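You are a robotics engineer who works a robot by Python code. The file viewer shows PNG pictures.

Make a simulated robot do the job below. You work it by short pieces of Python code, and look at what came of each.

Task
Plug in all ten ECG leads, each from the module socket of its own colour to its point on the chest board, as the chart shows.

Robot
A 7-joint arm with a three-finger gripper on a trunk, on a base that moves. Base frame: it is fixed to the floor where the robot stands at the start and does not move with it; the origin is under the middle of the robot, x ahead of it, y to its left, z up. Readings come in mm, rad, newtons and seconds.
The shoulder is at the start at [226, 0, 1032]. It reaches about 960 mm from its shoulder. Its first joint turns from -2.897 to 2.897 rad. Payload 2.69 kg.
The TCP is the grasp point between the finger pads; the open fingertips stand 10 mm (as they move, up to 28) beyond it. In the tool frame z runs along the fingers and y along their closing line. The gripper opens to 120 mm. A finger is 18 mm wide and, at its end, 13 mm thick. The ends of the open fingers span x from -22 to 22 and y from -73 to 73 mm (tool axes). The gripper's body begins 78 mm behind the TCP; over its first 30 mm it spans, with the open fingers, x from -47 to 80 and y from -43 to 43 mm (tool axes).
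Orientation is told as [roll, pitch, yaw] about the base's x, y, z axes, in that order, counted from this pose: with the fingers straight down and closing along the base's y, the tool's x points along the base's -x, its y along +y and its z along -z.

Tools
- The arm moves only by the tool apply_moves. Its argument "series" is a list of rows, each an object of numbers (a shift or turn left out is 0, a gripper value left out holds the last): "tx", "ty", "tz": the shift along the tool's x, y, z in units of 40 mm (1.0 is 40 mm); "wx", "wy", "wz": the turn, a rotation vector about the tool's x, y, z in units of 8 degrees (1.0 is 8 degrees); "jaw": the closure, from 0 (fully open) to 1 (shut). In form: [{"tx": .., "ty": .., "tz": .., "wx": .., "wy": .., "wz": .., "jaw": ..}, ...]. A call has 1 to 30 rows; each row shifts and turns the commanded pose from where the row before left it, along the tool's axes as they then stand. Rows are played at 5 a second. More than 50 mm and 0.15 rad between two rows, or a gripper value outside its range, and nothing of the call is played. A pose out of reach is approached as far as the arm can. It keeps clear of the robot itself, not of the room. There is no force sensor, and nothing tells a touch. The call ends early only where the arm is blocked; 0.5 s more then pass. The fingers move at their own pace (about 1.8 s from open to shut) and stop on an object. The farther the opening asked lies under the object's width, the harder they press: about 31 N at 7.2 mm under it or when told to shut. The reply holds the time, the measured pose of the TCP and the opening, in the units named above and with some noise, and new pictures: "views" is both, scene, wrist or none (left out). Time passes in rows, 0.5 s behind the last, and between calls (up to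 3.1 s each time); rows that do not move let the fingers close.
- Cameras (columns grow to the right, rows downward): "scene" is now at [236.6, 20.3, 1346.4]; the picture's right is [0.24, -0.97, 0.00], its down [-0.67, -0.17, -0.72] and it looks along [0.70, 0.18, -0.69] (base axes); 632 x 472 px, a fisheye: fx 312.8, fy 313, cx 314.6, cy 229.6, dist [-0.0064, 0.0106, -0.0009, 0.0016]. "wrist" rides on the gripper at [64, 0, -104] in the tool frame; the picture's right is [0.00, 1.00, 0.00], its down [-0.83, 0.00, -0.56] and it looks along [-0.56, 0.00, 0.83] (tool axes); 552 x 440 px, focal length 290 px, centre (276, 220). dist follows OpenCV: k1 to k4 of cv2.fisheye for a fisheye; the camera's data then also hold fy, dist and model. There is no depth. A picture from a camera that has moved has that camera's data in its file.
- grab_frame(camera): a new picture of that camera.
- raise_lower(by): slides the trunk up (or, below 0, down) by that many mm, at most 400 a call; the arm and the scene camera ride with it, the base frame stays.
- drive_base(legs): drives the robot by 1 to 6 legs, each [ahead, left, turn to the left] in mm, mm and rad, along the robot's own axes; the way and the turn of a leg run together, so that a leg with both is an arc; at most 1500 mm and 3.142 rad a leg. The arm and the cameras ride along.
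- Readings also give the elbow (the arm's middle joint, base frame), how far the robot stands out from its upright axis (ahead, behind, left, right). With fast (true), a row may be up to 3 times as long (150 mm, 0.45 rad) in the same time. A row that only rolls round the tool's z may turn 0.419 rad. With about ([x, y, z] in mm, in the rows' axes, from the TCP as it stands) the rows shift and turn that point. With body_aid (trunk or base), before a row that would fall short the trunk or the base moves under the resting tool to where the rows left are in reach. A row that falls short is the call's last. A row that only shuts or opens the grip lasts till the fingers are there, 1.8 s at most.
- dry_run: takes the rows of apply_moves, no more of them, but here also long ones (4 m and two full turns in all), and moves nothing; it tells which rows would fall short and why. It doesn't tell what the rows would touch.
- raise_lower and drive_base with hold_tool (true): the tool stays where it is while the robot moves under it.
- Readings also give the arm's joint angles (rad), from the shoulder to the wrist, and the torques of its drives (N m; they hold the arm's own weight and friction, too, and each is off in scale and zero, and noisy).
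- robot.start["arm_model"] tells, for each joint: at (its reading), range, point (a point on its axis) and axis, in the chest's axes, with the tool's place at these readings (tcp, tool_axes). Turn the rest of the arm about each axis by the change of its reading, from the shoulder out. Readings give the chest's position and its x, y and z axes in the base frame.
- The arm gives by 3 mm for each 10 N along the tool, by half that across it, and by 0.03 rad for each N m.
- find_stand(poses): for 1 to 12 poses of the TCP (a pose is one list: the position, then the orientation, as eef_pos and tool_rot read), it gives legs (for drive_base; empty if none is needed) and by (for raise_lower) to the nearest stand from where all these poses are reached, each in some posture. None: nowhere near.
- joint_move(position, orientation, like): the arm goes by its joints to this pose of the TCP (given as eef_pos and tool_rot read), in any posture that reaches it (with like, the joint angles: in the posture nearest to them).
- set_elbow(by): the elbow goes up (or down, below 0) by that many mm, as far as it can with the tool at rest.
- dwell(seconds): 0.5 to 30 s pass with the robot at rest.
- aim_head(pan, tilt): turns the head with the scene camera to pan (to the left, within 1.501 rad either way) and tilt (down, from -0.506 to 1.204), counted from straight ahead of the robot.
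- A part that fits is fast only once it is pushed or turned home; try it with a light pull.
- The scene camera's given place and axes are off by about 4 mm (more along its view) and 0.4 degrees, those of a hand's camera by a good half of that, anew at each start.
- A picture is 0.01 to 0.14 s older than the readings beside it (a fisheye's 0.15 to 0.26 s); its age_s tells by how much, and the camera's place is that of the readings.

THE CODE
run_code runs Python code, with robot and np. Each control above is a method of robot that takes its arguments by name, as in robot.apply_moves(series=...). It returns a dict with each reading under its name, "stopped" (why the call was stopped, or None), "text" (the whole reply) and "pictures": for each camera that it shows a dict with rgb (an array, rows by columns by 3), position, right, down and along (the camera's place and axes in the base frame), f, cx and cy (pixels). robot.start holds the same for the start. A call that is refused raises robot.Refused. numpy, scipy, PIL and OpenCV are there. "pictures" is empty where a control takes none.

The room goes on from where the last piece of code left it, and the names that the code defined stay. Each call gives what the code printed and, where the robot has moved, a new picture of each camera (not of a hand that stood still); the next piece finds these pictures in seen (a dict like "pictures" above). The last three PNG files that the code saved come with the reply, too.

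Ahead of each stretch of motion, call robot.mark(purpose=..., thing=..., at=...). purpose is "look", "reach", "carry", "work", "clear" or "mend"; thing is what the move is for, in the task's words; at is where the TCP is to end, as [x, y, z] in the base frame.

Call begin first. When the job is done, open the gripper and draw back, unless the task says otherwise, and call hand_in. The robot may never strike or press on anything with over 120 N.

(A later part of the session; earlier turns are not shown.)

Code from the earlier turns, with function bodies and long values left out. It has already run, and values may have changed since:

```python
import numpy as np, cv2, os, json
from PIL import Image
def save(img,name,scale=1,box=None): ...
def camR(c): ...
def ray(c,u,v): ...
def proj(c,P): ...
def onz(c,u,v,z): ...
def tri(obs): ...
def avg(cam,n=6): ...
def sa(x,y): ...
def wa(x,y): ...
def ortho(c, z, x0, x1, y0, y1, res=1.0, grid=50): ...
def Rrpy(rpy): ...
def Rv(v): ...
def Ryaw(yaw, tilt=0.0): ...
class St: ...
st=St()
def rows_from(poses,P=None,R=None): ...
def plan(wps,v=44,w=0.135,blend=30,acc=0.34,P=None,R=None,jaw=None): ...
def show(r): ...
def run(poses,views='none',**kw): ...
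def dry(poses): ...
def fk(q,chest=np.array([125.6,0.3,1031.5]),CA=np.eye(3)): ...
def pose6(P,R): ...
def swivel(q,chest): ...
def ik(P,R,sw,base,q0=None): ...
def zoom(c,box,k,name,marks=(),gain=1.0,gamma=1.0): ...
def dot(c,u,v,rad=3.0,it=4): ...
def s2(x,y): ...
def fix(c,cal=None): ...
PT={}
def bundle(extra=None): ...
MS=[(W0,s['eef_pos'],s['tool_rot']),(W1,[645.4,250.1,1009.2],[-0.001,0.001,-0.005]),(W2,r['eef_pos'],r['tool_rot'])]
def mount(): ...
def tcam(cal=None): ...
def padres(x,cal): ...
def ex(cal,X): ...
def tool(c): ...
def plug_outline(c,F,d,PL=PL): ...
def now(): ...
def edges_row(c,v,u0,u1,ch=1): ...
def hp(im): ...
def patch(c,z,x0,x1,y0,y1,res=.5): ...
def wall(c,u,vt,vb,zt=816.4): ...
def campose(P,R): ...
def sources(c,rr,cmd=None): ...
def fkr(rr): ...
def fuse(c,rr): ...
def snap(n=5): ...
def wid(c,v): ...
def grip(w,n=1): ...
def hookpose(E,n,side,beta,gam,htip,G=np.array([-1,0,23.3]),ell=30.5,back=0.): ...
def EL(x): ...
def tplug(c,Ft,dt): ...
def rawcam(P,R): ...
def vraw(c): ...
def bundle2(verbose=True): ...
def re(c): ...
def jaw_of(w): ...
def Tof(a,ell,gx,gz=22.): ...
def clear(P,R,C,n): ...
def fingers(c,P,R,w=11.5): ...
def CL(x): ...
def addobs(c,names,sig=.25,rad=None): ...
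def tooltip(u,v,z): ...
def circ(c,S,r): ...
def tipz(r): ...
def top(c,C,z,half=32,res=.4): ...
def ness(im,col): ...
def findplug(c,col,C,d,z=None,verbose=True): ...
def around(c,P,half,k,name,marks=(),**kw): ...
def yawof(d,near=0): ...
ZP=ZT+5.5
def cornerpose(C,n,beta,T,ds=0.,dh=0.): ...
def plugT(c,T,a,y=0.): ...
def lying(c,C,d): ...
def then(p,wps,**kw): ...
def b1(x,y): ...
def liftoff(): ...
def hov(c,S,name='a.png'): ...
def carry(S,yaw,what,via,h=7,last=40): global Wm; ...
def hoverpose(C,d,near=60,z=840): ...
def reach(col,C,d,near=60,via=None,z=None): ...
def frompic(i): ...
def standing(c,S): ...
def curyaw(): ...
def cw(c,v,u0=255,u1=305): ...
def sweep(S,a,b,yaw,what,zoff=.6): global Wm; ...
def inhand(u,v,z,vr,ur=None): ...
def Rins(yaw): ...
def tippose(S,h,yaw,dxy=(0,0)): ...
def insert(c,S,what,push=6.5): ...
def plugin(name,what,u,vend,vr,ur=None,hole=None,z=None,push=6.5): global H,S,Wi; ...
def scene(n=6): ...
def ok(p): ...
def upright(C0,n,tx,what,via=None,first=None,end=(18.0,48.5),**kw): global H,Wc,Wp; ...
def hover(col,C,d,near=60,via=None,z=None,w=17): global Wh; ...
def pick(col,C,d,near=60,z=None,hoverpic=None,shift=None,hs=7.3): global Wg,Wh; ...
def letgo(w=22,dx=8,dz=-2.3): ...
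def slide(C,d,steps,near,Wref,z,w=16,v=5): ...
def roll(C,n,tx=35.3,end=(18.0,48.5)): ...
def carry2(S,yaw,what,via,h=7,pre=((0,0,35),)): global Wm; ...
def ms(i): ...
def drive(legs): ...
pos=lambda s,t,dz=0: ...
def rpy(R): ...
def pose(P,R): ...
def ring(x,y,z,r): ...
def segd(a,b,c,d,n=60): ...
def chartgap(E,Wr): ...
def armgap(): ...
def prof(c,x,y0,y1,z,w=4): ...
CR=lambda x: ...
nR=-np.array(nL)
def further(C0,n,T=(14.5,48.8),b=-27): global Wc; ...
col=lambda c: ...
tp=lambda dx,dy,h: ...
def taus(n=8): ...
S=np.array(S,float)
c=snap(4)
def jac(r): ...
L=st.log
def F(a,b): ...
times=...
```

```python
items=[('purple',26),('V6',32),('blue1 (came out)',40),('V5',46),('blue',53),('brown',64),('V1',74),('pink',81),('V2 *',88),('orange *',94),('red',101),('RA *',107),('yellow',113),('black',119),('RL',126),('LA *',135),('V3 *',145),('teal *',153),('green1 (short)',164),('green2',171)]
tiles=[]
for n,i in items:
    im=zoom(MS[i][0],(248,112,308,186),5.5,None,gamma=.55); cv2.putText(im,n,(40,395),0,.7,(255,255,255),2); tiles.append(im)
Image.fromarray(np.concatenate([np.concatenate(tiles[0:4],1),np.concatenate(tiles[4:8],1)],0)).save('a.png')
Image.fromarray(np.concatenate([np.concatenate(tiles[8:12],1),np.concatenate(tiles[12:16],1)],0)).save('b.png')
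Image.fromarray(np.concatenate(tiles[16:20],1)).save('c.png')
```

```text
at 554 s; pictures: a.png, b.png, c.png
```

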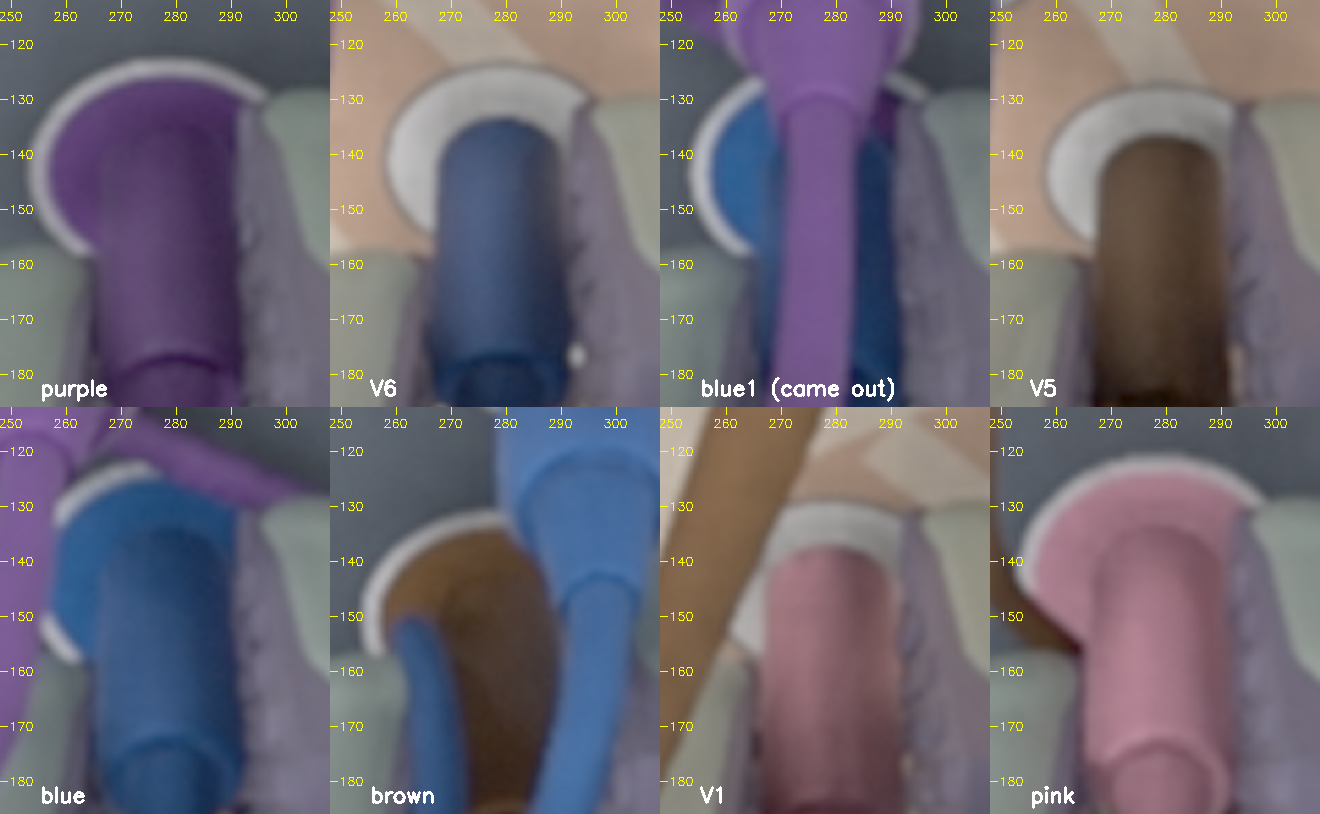

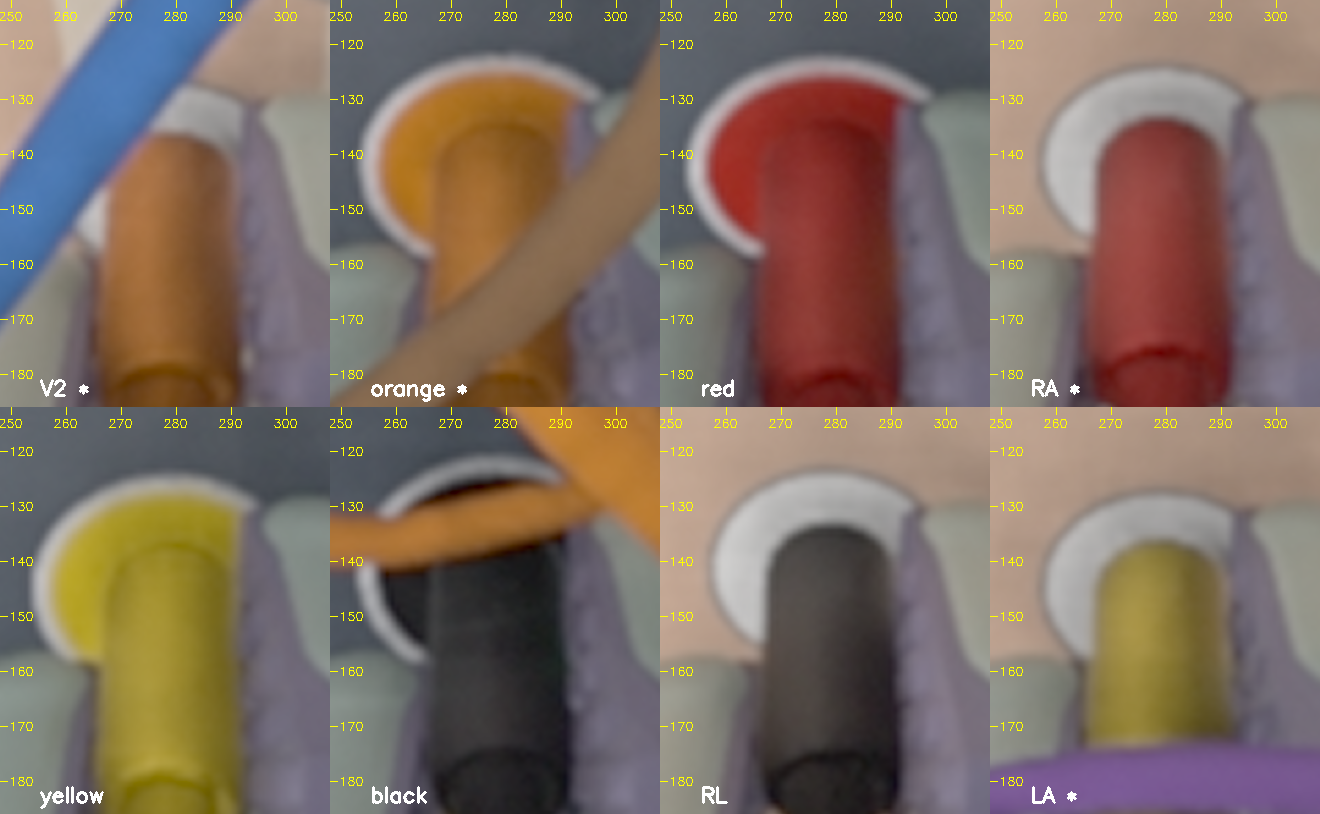

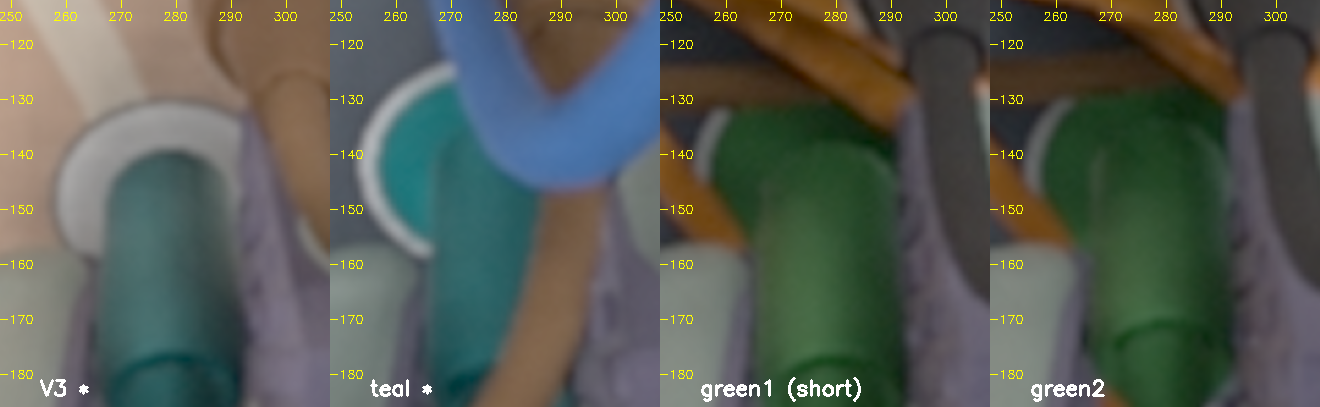

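```python
c4=c; r4=st.last
P5=st.P.copy(); P5[2]=879.7
r=run([(P5,st.R,1.0)])
c=snap(4); print(F(r,[l[2] for l in L if abs(l[2]['clock']-551.9)<.01][0]))
Image.fromarray(np.concatenate([zoom(c4,(245,110,315,215),7,None,gamma=0.55),zoom(c,(245,110,315,215),7,None,gamma=0.55,marks=[proj(c,S)])],1)).save('a.png')
```

```text
t 554.7 eef [ 971.6 -144.   881.7] err [1.19 1.89 2.  ] roterr(deg) [ 0.22 -0.69 -0.22] w 12.2 q [-0.85  1.61  1.39  1.2  -1.74 -1.61  1.03] elb [615.3, 2.5, 1046.6] 
pose [ 972.15 -144.5   881.77] off [1.73 1.4  2.07] [ 0.28 -0.71 -0.3 ] fk [1.74 1.33 1.92] tau [-0.93, 28.87, -13.49, 0.38, -0.55, 0.33, -0.05]
[-2.63  0.62  9.77]
at 555 s; pictures: scene, wrist, a.png
```

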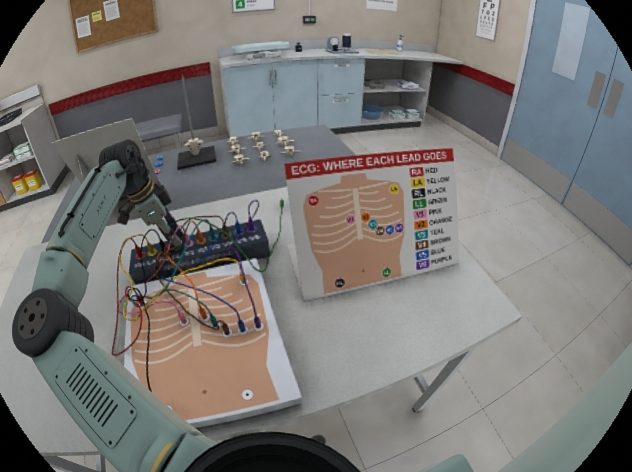

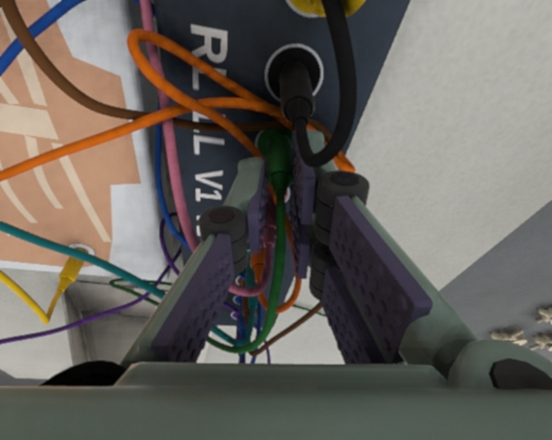

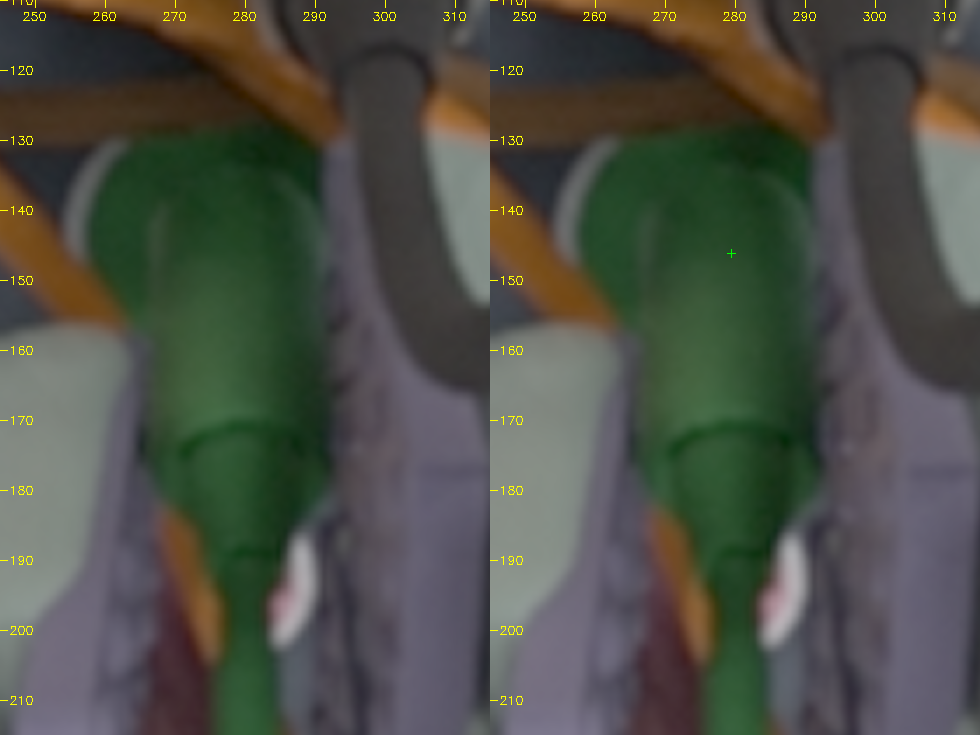

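```python
for P_,R_,r in L:
    if r['clock']>509 and r['clock']<546:
        print(r['clock'],np.round(P_),'yaw',round(curyaw(R_) if curyaw.__code__.co_argcount else 0),'w',r['grip_width'],'q',np.round(r['joint angles'],2),'elb',np.round(r['elbow']),r['robot x, y, heading'], r['chest position'])
print(nR, CR(655))
s=scene(6)
Image.fromarray(ortho(s,ZP,700,1250,-650,-100,res=.55,grid=50)).save('a.png')
zoom(s,(120,185,300,330),6,'b.png');
```

```text
509.4 [ 972. -243.  880.] yaw 0 w 12.0 q [-0.17  1.84  1.83  1.06 -1.72 -1.8  -2.57] elb [ 720.  -79. 1117.] [143.3, -100.9, -0.002] [270.4, -101.0, 1028.8]
510.7 [ 972. -243.  876.] yaw 0 w 18.6 q [-0.16  1.84  1.83  1.06 -1.72 -1.8  -2.58] elb [ 720.  -80. 1115.] [143.3, -100.9, -0.0] [268.8, -101.2, 1030.1]
514.4 [ 940. -265. 1010.] yaw 0 w 18.2 q [-0.38  1.9   1.42  1.24 -1.83 -1.8  -0.91] elb [ 699.   -9. 1153.] [143.3, -100.9, -0.0] [268.9, -101.2, 1030.3]
520.1 [1074. -544.  880.] yaw 0 w 17.6 q [-0.13  1.68  1.49  1.21 -1.64 -1.68  0.38] elb [ 880. -242. 1074.] [294.6, -247.0, -0.007] [419.8, -248.1, 1031.6]
521.4 [1073. -547.  839.] yaw 0 w 17.6 q [-0.13  1.64  1.54  1.23 -1.61 -1.62  0.37] elb [ 880. -236. 1055.] [294.6, -247.0, -0.007] [419.8, -247.8, 1030.9]
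523.1 [1073. -546.  806.] yaw 0 w 11.9 q [-0.13  1.58  1.56  1.23 -1.57 -1.59  0.38] elb [ 884. -238. 1038.] [294.6, -247.0, -0.007] [419.8, -247.8, 1030.9]
526.3 [ 835. -300.  975.] yaw 0 w 11.9 q [-1.06  1.84  1.11  2.28 -2.06 -1.72  0.16] elb [ 714.   36. 1140.] [294.6, -247.0, -0.007] [419.6, -247.3, 1030.4]
530.0 [ 654. -353.  821.] yaw 0 w 11.9 q [-1.22  1.42  1.49  2.46 -1.69 -1.33  0.36] elb [508.  76. 977.] [125.6, -249.1, -0.002] [248.1, -247.6, 1028.6]
532.4 [ 654. -365.  818.] yaw 0 w 11.5 q [-0.53  1.82  1.65  2.28 -1.75 -1.76 -0.12] elb [ 667. -103. 1109.] [125.6, -249.0, -0.002] [248.9, -248.0, 1024.7]
533.0 [ 654. -364.  817.] yaw 0 w 12.1 q [-0.48  1.83  1.68  2.25 -1.77 -1.79 -0.14] elb [ 675. -118. 1111.] [125.6, -249.0, -0.002] [249.0, -248.0, 1024.7]
542.5 [ 970. -144.  901.] yaw 0 w 12.1 q [-0.84  1.65  1.37  1.16 -1.78 -1.65  1.04] elb [ 613.   -4. 1060.] [125.6, -249.0, -0.002] [248.8, -247.5, 1022.4]
545.7 [ 970. -145.  893.] yaw 0 w 12.1 q [-0.85  1.63  1.37  1.18 -1.76 -1.63  1.03] elb [ 614.   -3. 1052.] [125.6, -249.0, -0.002] [249.1, -247.6, 1025.0]
[-0.03 -1.  ] [ 655.   -326.45  781.4 ]
at 555 s; pictures: a.png, b.png
```

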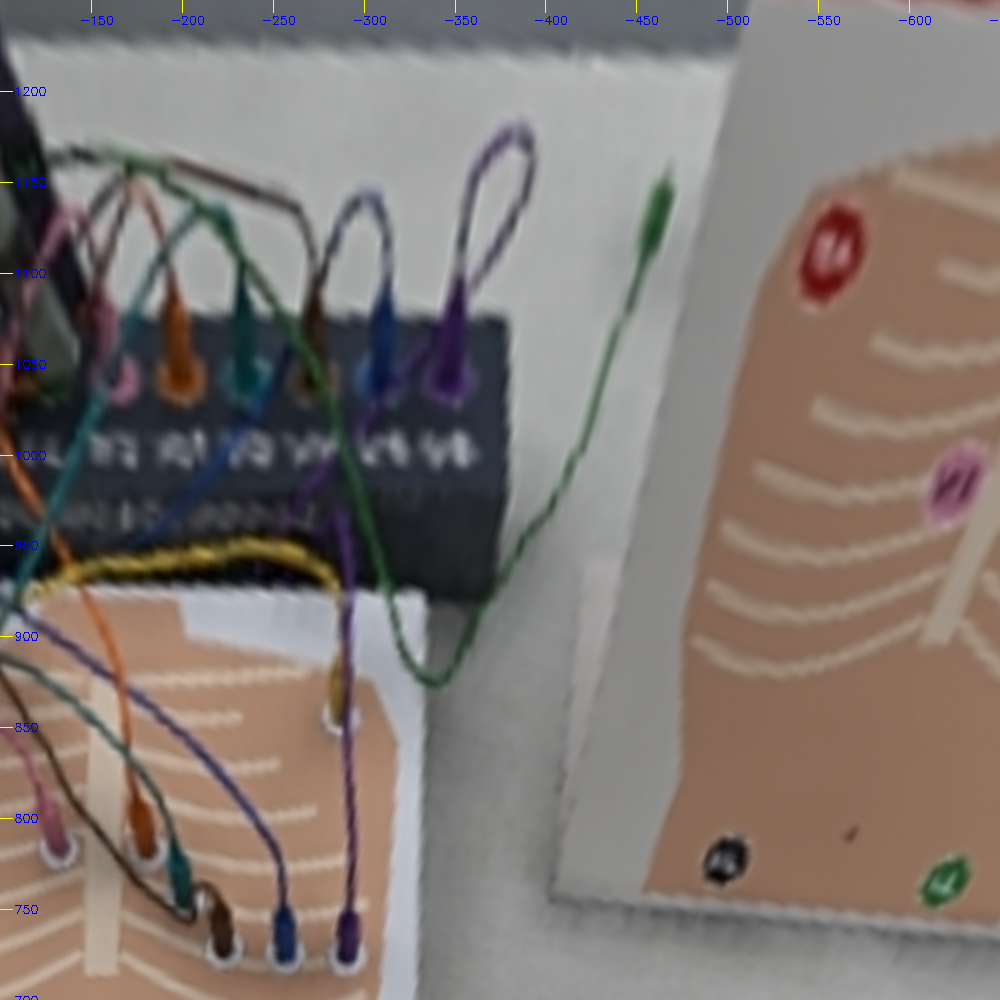

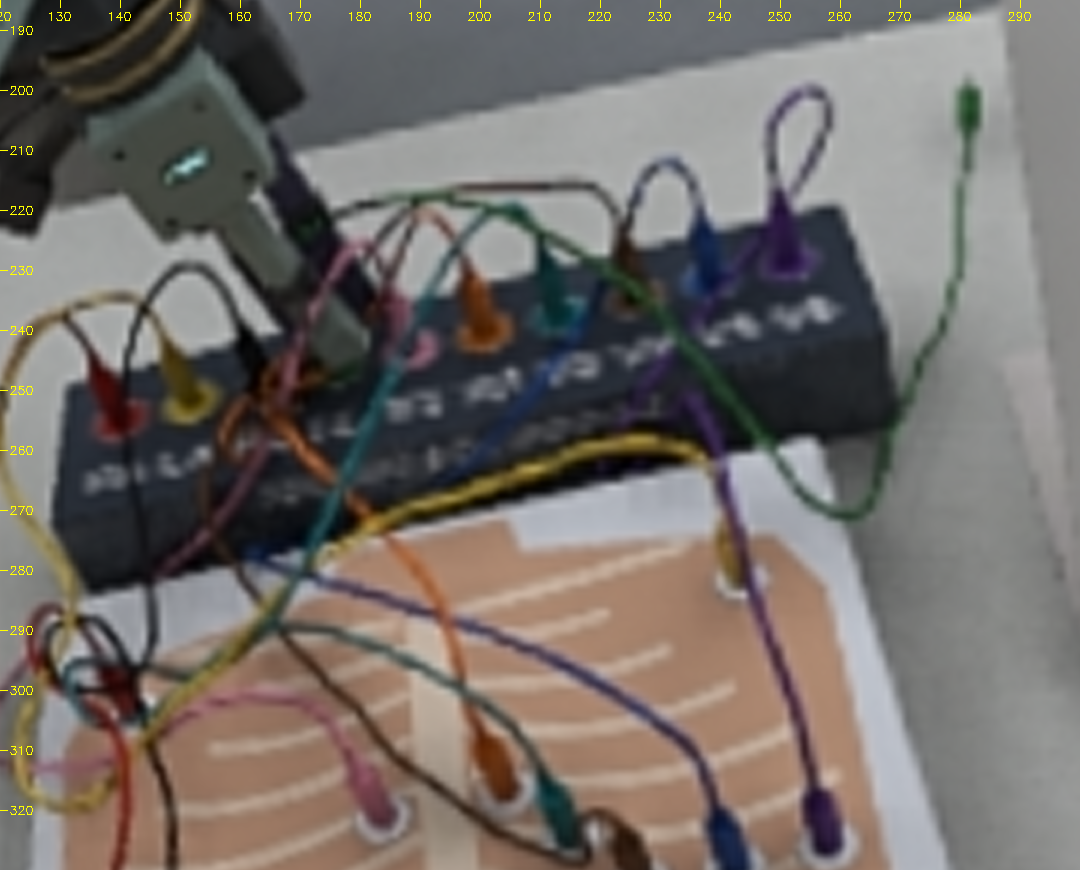

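```python
LASTTHING='green lead'
Pn=st.P+[0,0,-4.2]
p0=[(Pn,st.R,1.0),(Pn,st.R,jaw_of(19))]
p1=plan([(Pn+[0,0,85],st.R,jaw_of(19)),([962,-190,1000],Ryaw(-95,8)),([948,-275,1008],Ryaw(-140,0),jaw_of(18))],P=Pn,jaw=jaw_of(19),blend=20)
print(len(p1),ok(p0+p1))
robot.mark(purpose='clear',thing='green lead',at=[948.,-275.,1008.])
r=run(p0)
c=snap(3)
zoom(c,(235,100,345,215),8,'a.png',gamma=.55);
```

```text
12 True
t 555.8 eef [ 974.3 -143.1  881.2] err [3.89 2.79 5.7 ] roterr(deg) [ 0.22 -0.69 -0.28] w 18.2 q [-0.85  1.61  1.39  1.19 -1.74 -1.61  1.03] elb [612.9, -0.6, 1044.9] 
pose [ 973.07 -143.03  882.08] off [2.66 2.87 6.58] [ 0.26 -0.69 -0.23] fk [2.11 3.13 6.48] tau [-0.64, 23.22, -9.75, 0.43, -0.2, 0.19, -0.1]
at 556 s; pictures: scene, wrist, a.png
```

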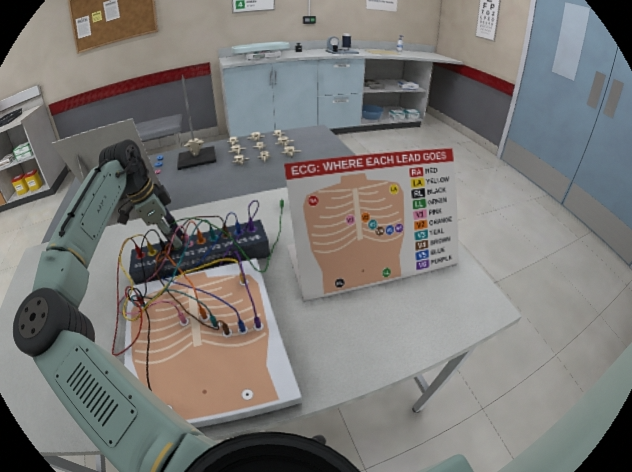

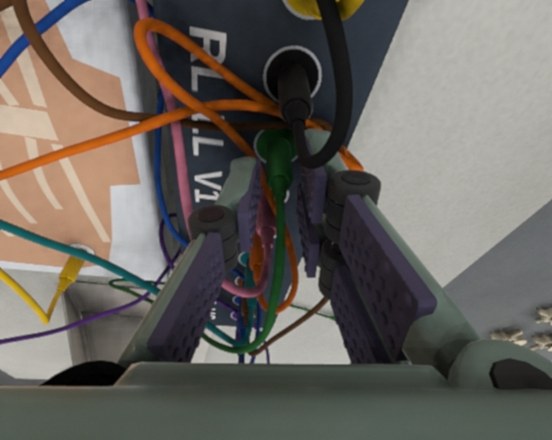

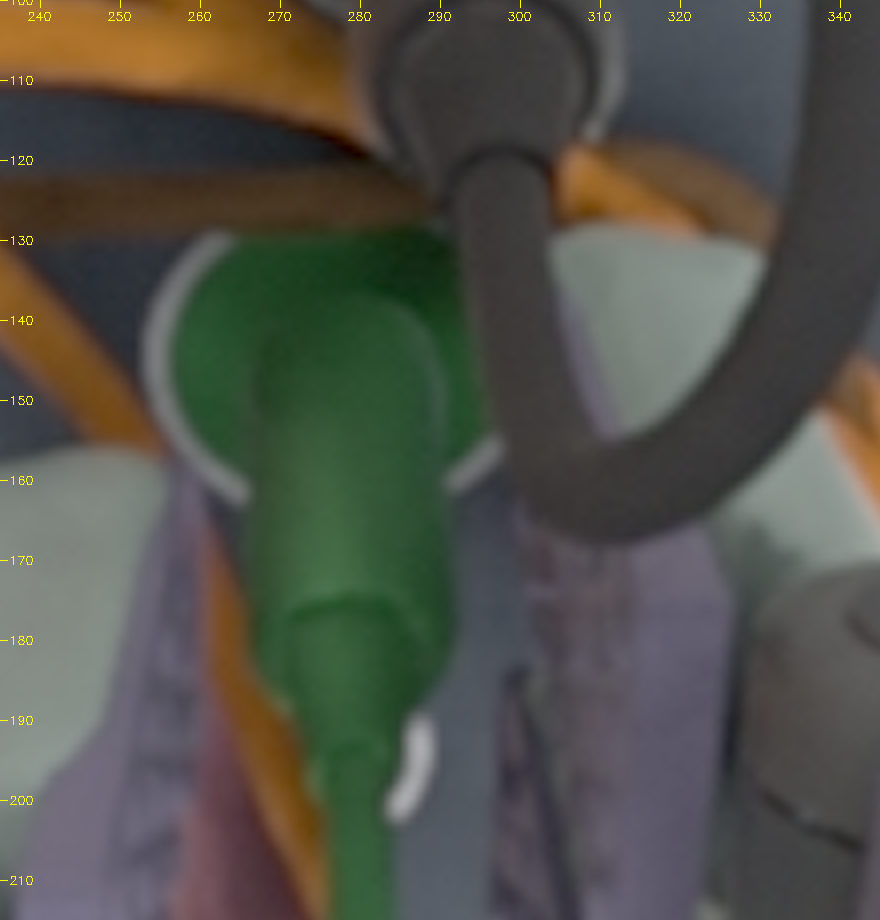

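```python
r=run(p1)
c=snap(5); s=scene(6)
Image.fromarray(c['rgb'].astype(np.uint8)).resize((1104,880),Image.LANCZOS).save('a.png')
zoom(s,(110,185,300,345),6,'b.png'); armgap()
```

```text
t 558.7 eef [ 947.5 -273.3 1014.4] err [-0.5  1.7  6.4] roterr(deg) [ 0.47 -0.65 -0.09] w 18.2 q [-0.58  1.84  1.34  1.19 -1.73 -1.87  1.77] elb [656.5, -87.6, 1134.8] 
pose [ 946.86 -273.77 1014.28] off [-1.14  1.23  6.28] [ 0.43 -0.66 -0.12] fk [-0.89  0.87  6.51] tau [-0.5, 23.07, -9.68, -0.63, 0.05, 0.21, -0.06]
elbow [ 657.  -89. 1135.] wrist [ 945. -276. 1250.] gap 251
at 559 s; pictures: scene, wrist, a.png, b.png
```

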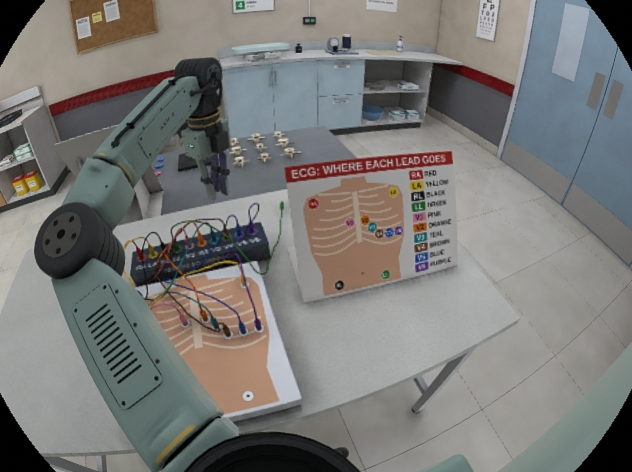

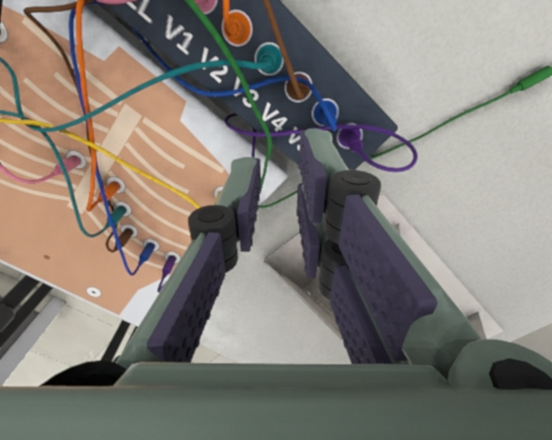

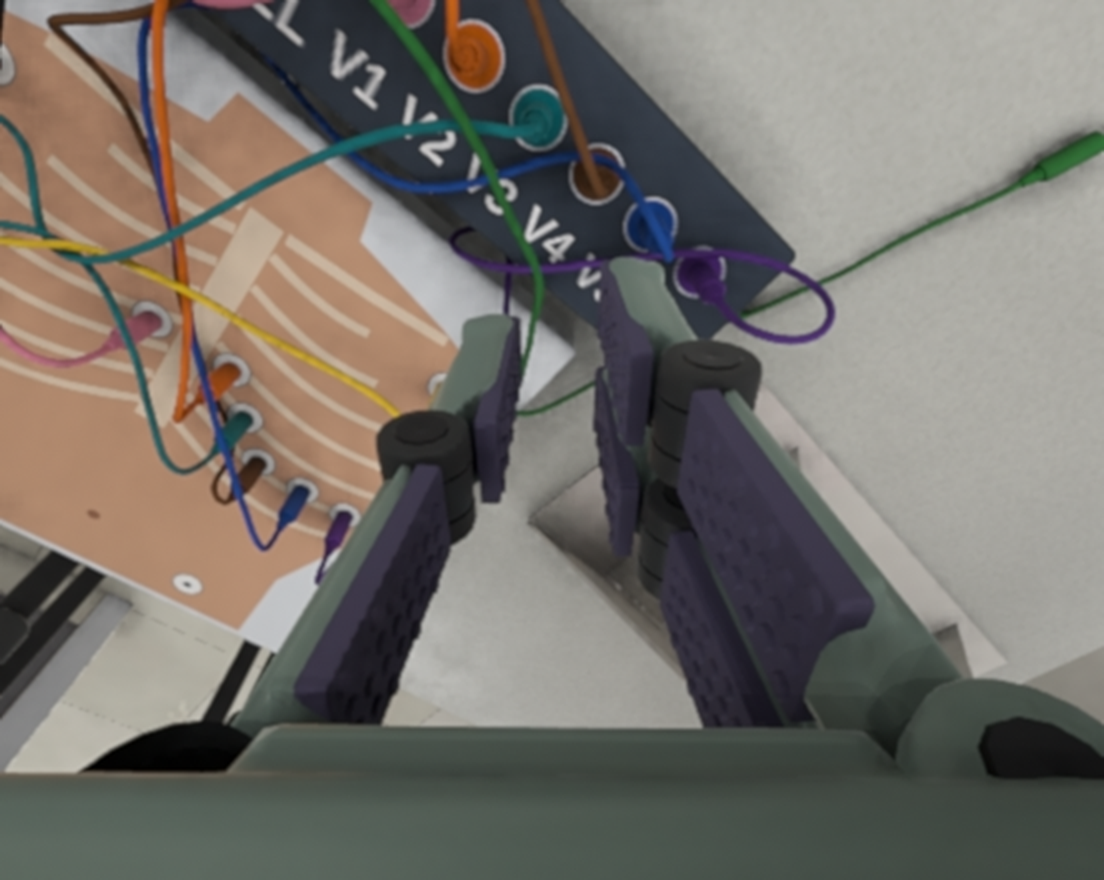

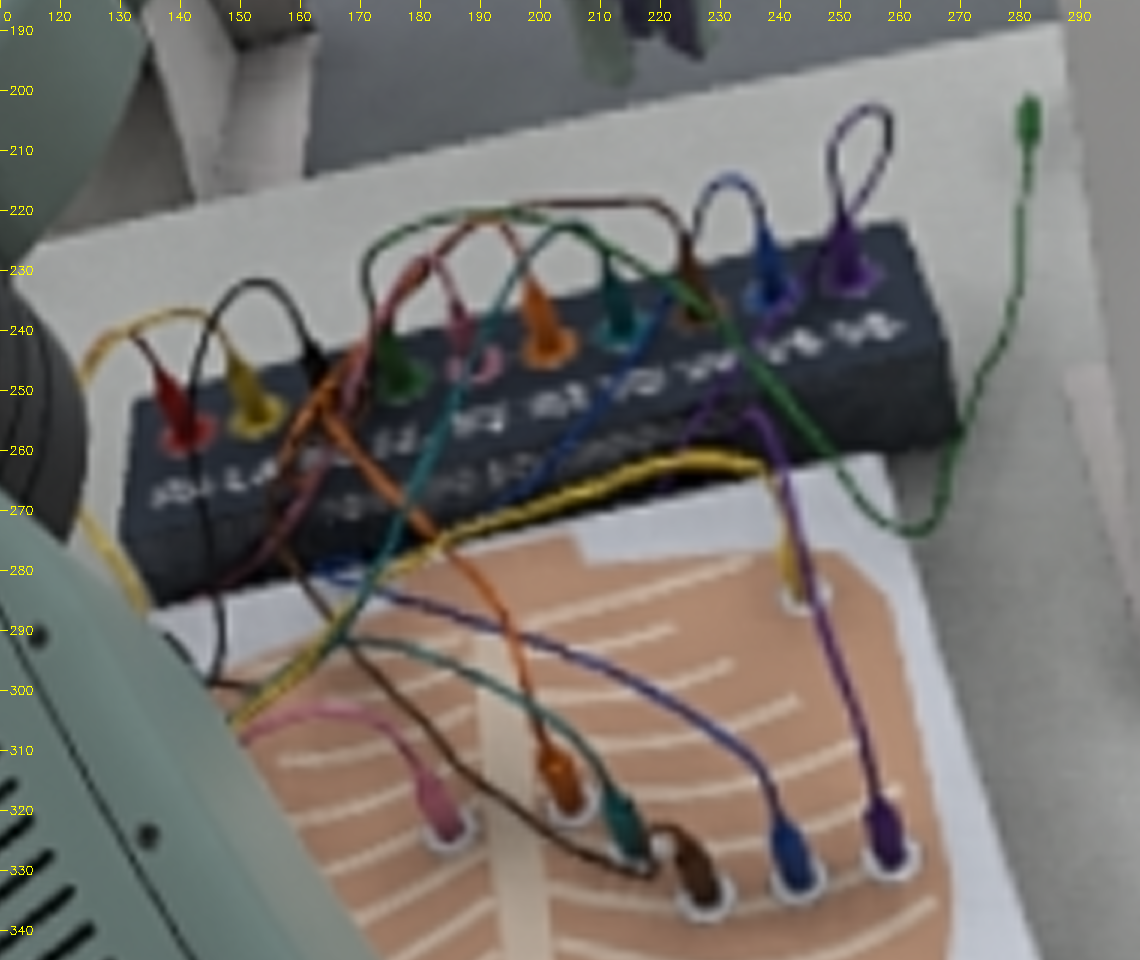

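```python
Wrow=c; Srow=s
a=onz(c,548,72,ZP); b=onz(c,518,87,ZP); print(a,b)
Cg,dg=findplug(s,'green',[1133,-461],np.array([.96,-.29,0]))
robot.mark(purpose='reach',thing='green lead',at=[float(Cg[0])-8,float(Cg[1]),809.])
r=drive([[170,0,0]])
c=snap(4); s=scene(6)
C2,d2=findplug(c,'green',Cg,dg); C3,d3=findplug(s,'green',Cg,dg)
Image.fromarray(ortho(c,ZP,1030,1210,-550,-370,res=.2,grid=20)).save('a.png'); armgap()
```

```text
[1140.5  -467.22  786.9 ] [1114.43 -457.89  786.9 ]
green centre [1129.64 -460.31] dir -16.9 rms 0.15
None [295.2, -246.7, -0.003] [1119.2, -274.9, 1014.7] [897.0, 306.0, 306.0, 306.0]
pose [1117.87 -274.7  1013.96] off [-1.83  1.91  5.66] [ 0.39 -0.67 -0.03] fk [-2.16  2.32  5.01] tau [-0.12, 23.39, -9.8, -0.93, 0.07, 0.13, -0.11]
green centre [1130.77 -460.82] dir -18.1 rms 0.08
green centre [1131.89 -461.  ] dir -16.5 rms 0.12
elbow [ 827.  -89. 1134.] wrist [1115. -276. 1249.] gap 283
at 561 s; pictures: scene, wrist, a.png
```

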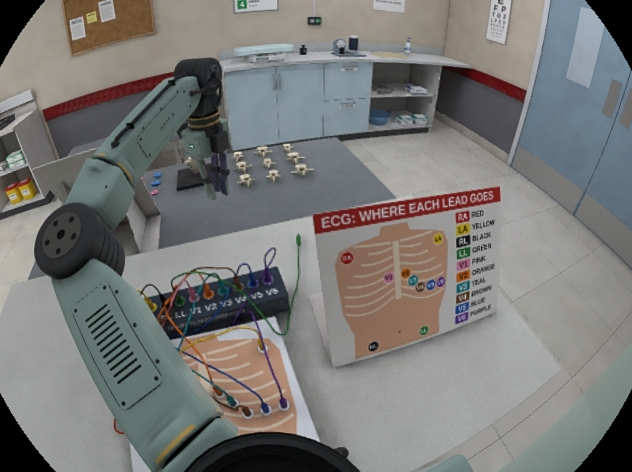

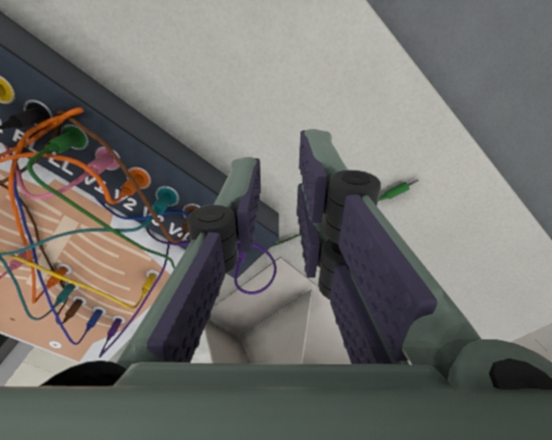

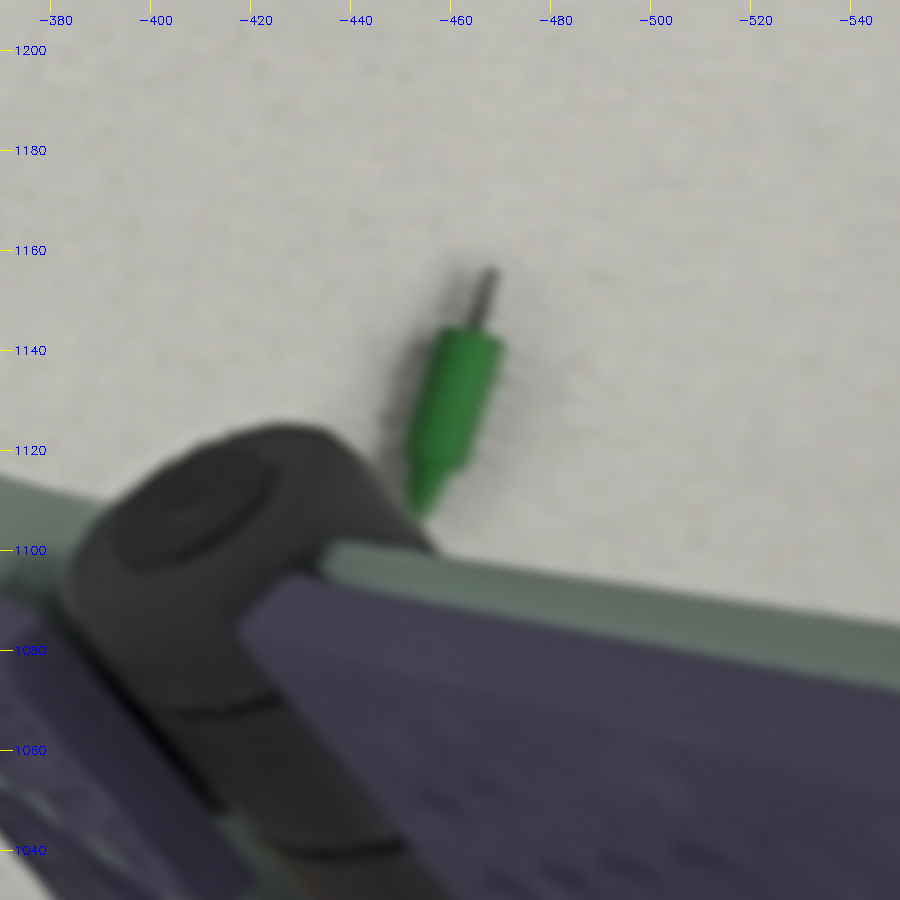

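```python
Cg=np.array([1130.9,-460.8,ZP]); dg=np.array([np.cos(np.radians(-17.6)),np.sin(np.radians(-17.6)),0])
Wh=hover('green',Cg,dg,near=-197,via=[([1122,-410,955],Ryaw(-187,0))])
armgap(); print(st.last["joints allow a turn about the tool's z of"])
```

```text
t 563.3 eef [1121.3 -456.1  843.2] err [-2.17  2.34  3.3 ] roterr(deg) [ 0.32 -0.52  0.15] w 16.7 q [-0.26  1.59  1.49  1.19 -1.55 -1.66  2.52] elb [877.8, -191.3, 1050.5] 
pose [1121.53 -455.42  843.45] off [-1.94  3.02  3.55] [ 0.33 -0.61  0.12] fk [-1.6   3.82  3.32] tau [-0.89, 25.27, -10.28, 0.49, -0.02, 0.01, -0.15]
elbow [ 877. -190. 1048.] wrist [1120. -456. 1079.] gap 132
[0.349, -5.411]
at 563 s; pictures: scene, wrist, a.png
```

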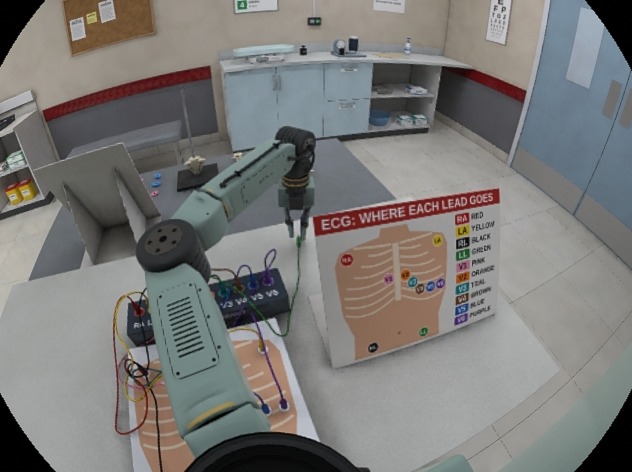

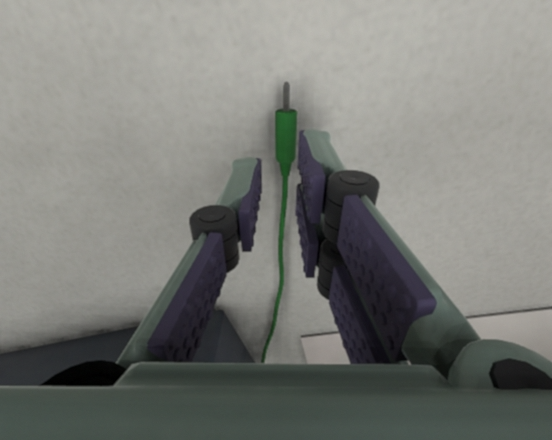

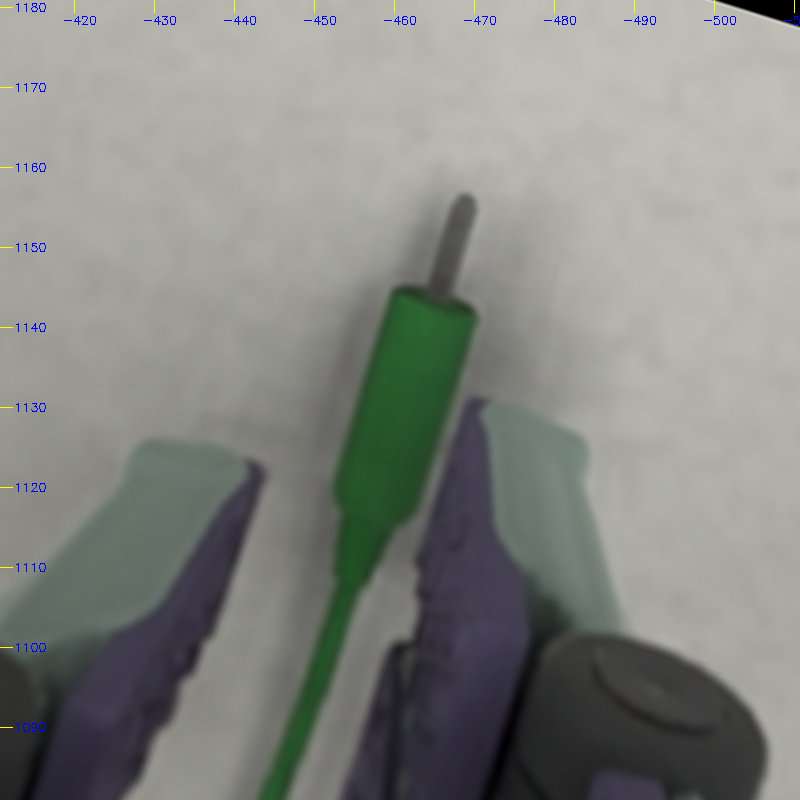

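```python
ct=pick('green',Cg,dg,near=-197,hoverpic=Wh)
```

```text
green centre [1129.98 -461.07] dir -17.2 rms 0.09
t 565.2 eef [1123.2 -457.9  809.3] err [0.18 2.47 4.55] roterr(deg) [ 0.32 -0.52 -0.23] w 12.1 q [-0.26  1.54  1.51  1.19 -1.51 -1.62  2.52] elb [878.6, -190.7, 1030.3] 
pose [1122.6  -456.94  809.06] off [-0.42  3.43  4.31] [ 0.31 -0.61 -0.29] fk [0.09 4.35 4.23] tau [-0.27, 24.75, -10.23, 0.76, 0.0, 0.09, -0.11]
plug in tool [ 8.89  1.9  22.22]
at 565 s; pictures: scene, wrist, b.png
```

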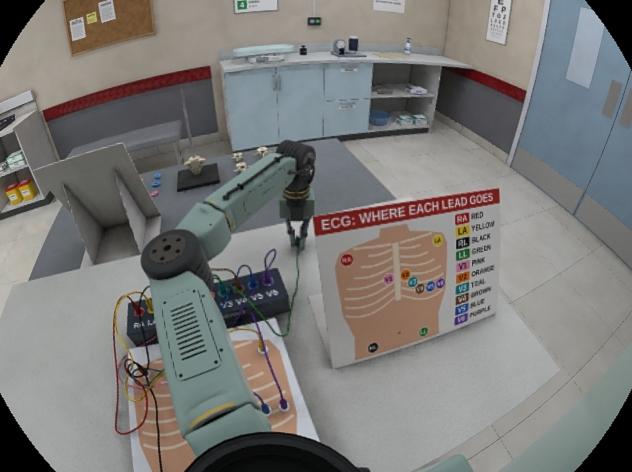

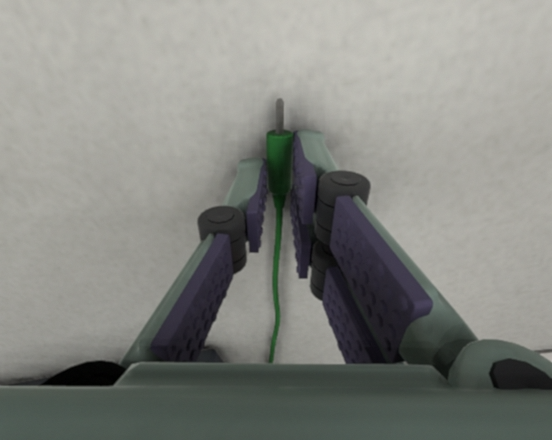

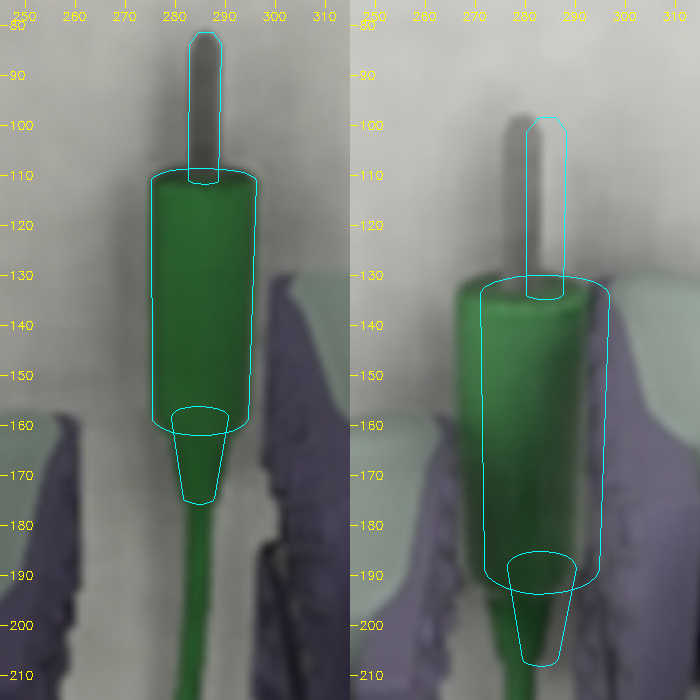

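```python
seen_b=[]
for P_,R_,r in L:
    b=np.round(r['robot x, y, heading'],2)
    if not seen_b or np.linalg.norm(b[:2]-seen_b[-1][:2])>10: seen_b.append(b); print(r['clock'],b)
for t in (409.6,122.5,80.8):
    r=[l[2] for l in L if abs(l[2]['clock']-t)<.01][0]; print(t,r['eef_pos'],r['tool_rot'],r['joint angles'],r['elbow'])
print([ (j['range']) for j in robot.start['arm_model']['joints']] if 'joints' in robot.start['arm_model'] else robot.start['arm_model'])
p=plan([(st.P+[0,0,30],None),([1085,-425,930],Ryaw(-192)),([1000,-365,1012],Ryaw(-175)),([909,-335,1015],Ryaw(-150)),([872,-338,1000],Ryaw(-135))],blend=25)
print(len(p),ok(p))
```

```text
6.6 [ 169.4 -102.1   -0. ]
406.6 [  24.9 -104.2   -0. ]
420.0 [ 142.9  -102.4    -0.01]
520.1 [ 294.6  -247.     -0.01]
530.0 [ 125.6 -249.1   -0. ]
563.3 [ 295.6 -246.7   -0. ]
409.6 [574.9, -83.6, 854.1] [-0.006, -0.327, 1.22] [-1.089, 1.908, 1.525, 2.461, -1.641, -1.614, -2.588] [435.5, 182.5, 1148.4]
122.5 [705.1, -229.2, 852.9] [-0.004, -0.427, 0.912] [-0.539, 1.957, 1.597, 2.414, -1.651, -1.665, -2.765] [703.9, 35.5, 1164.9]
80.8 [705.7, -257.9, 854.9] [0.001, -0.334, 0.96] [-0.503, 1.927, 1.578, 2.339, -1.707, -1.634, -2.78] [710.9, 29.8, 1155.1]
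{'at': [-1.91236, 1.73294, 1.11736, 1.88443, -1.88356, -1.93976, -0.06964], 'range': [[-2.86234, 2.86234], [-1.15192, 2.16421], [-2.56563, 2.56563], [0.03491, 2.56563], [-2.86234, 2.86234], [-2.00713, 2.00713], [-3.00197, 3.00197]], 'point': [[100.0, 0.0, 100.0], [100.0, 0.0, 0.0], [64.3, 100.4, 17.4], [11.7, 343.0, 73.4], [117.3, 369.4, 125.1], [345.0, 353.8, 213.6], [345.0, 353.8, 143.6]], 'axis': [[0.0, 0.0, -1.0], [0.9422, 0.3349, 0.0], [-0.3305, 0.9299, 0.1614], [0.3641, 0.2834, -0.8872], [0.9302, -0.0638, 0.3614], [-0.0685, -0.9977, 0.0], [0.0007, -0.0001, -1.0]], 'slides': [False, False, False, False, False, False, False], 'tcp': [345.2, 353.8, -21.8], 'tool_axes': [[-1.0, -0.0012, -0.0007], [-0.0012, 1.0, -0.0001], [0.0007, -0.0001, -1.0]]}
14 True
at 565 s; pictures: scene, wrist
```

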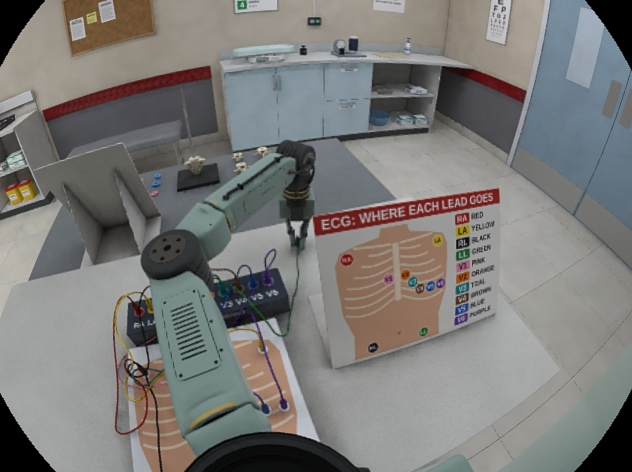

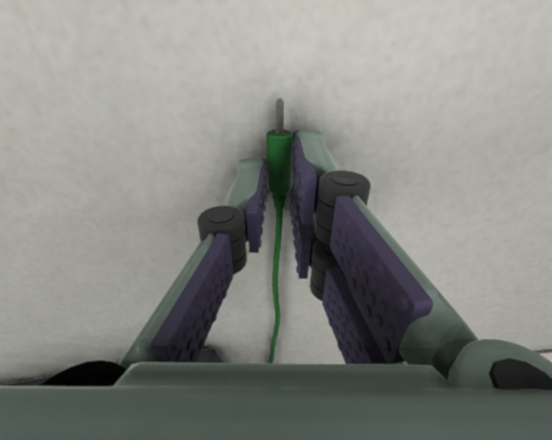

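```python
robot.mark(purpose='carry',thing='green lead',at=[660.,-365.,820.])
r=run(p)
c=snap(3); s=scene(4); armgap()
zoom(s,(150,200,370,420),5,'a.png');
```

```text
t 568.4 eef [ 871.1 -336.  1003.2] err [-0.9  2.   3.2] roterr(deg) [ 0.77 -0.69  0.01] w 12.1 q [-0.93  1.94  1.17  2.11 -2.08 -1.71  1.05] elb [746.6, -6.3, 1175.1] 
pose [ 871.78 -336.13 1002.19] off [-0.22  1.87  2.19] [ 0.68 -0.67 -0.  ] fk [0.37 2.59 1.99] tau [-0.47, 13.69, -8.77, -3.81, 0.2, -0.06, -0.04]
elbow [ 747.   -4. 1174.] wrist [ 870. -338. 1237.] gap 211
at 568 s; pictures: scene, wrist, a.png
```

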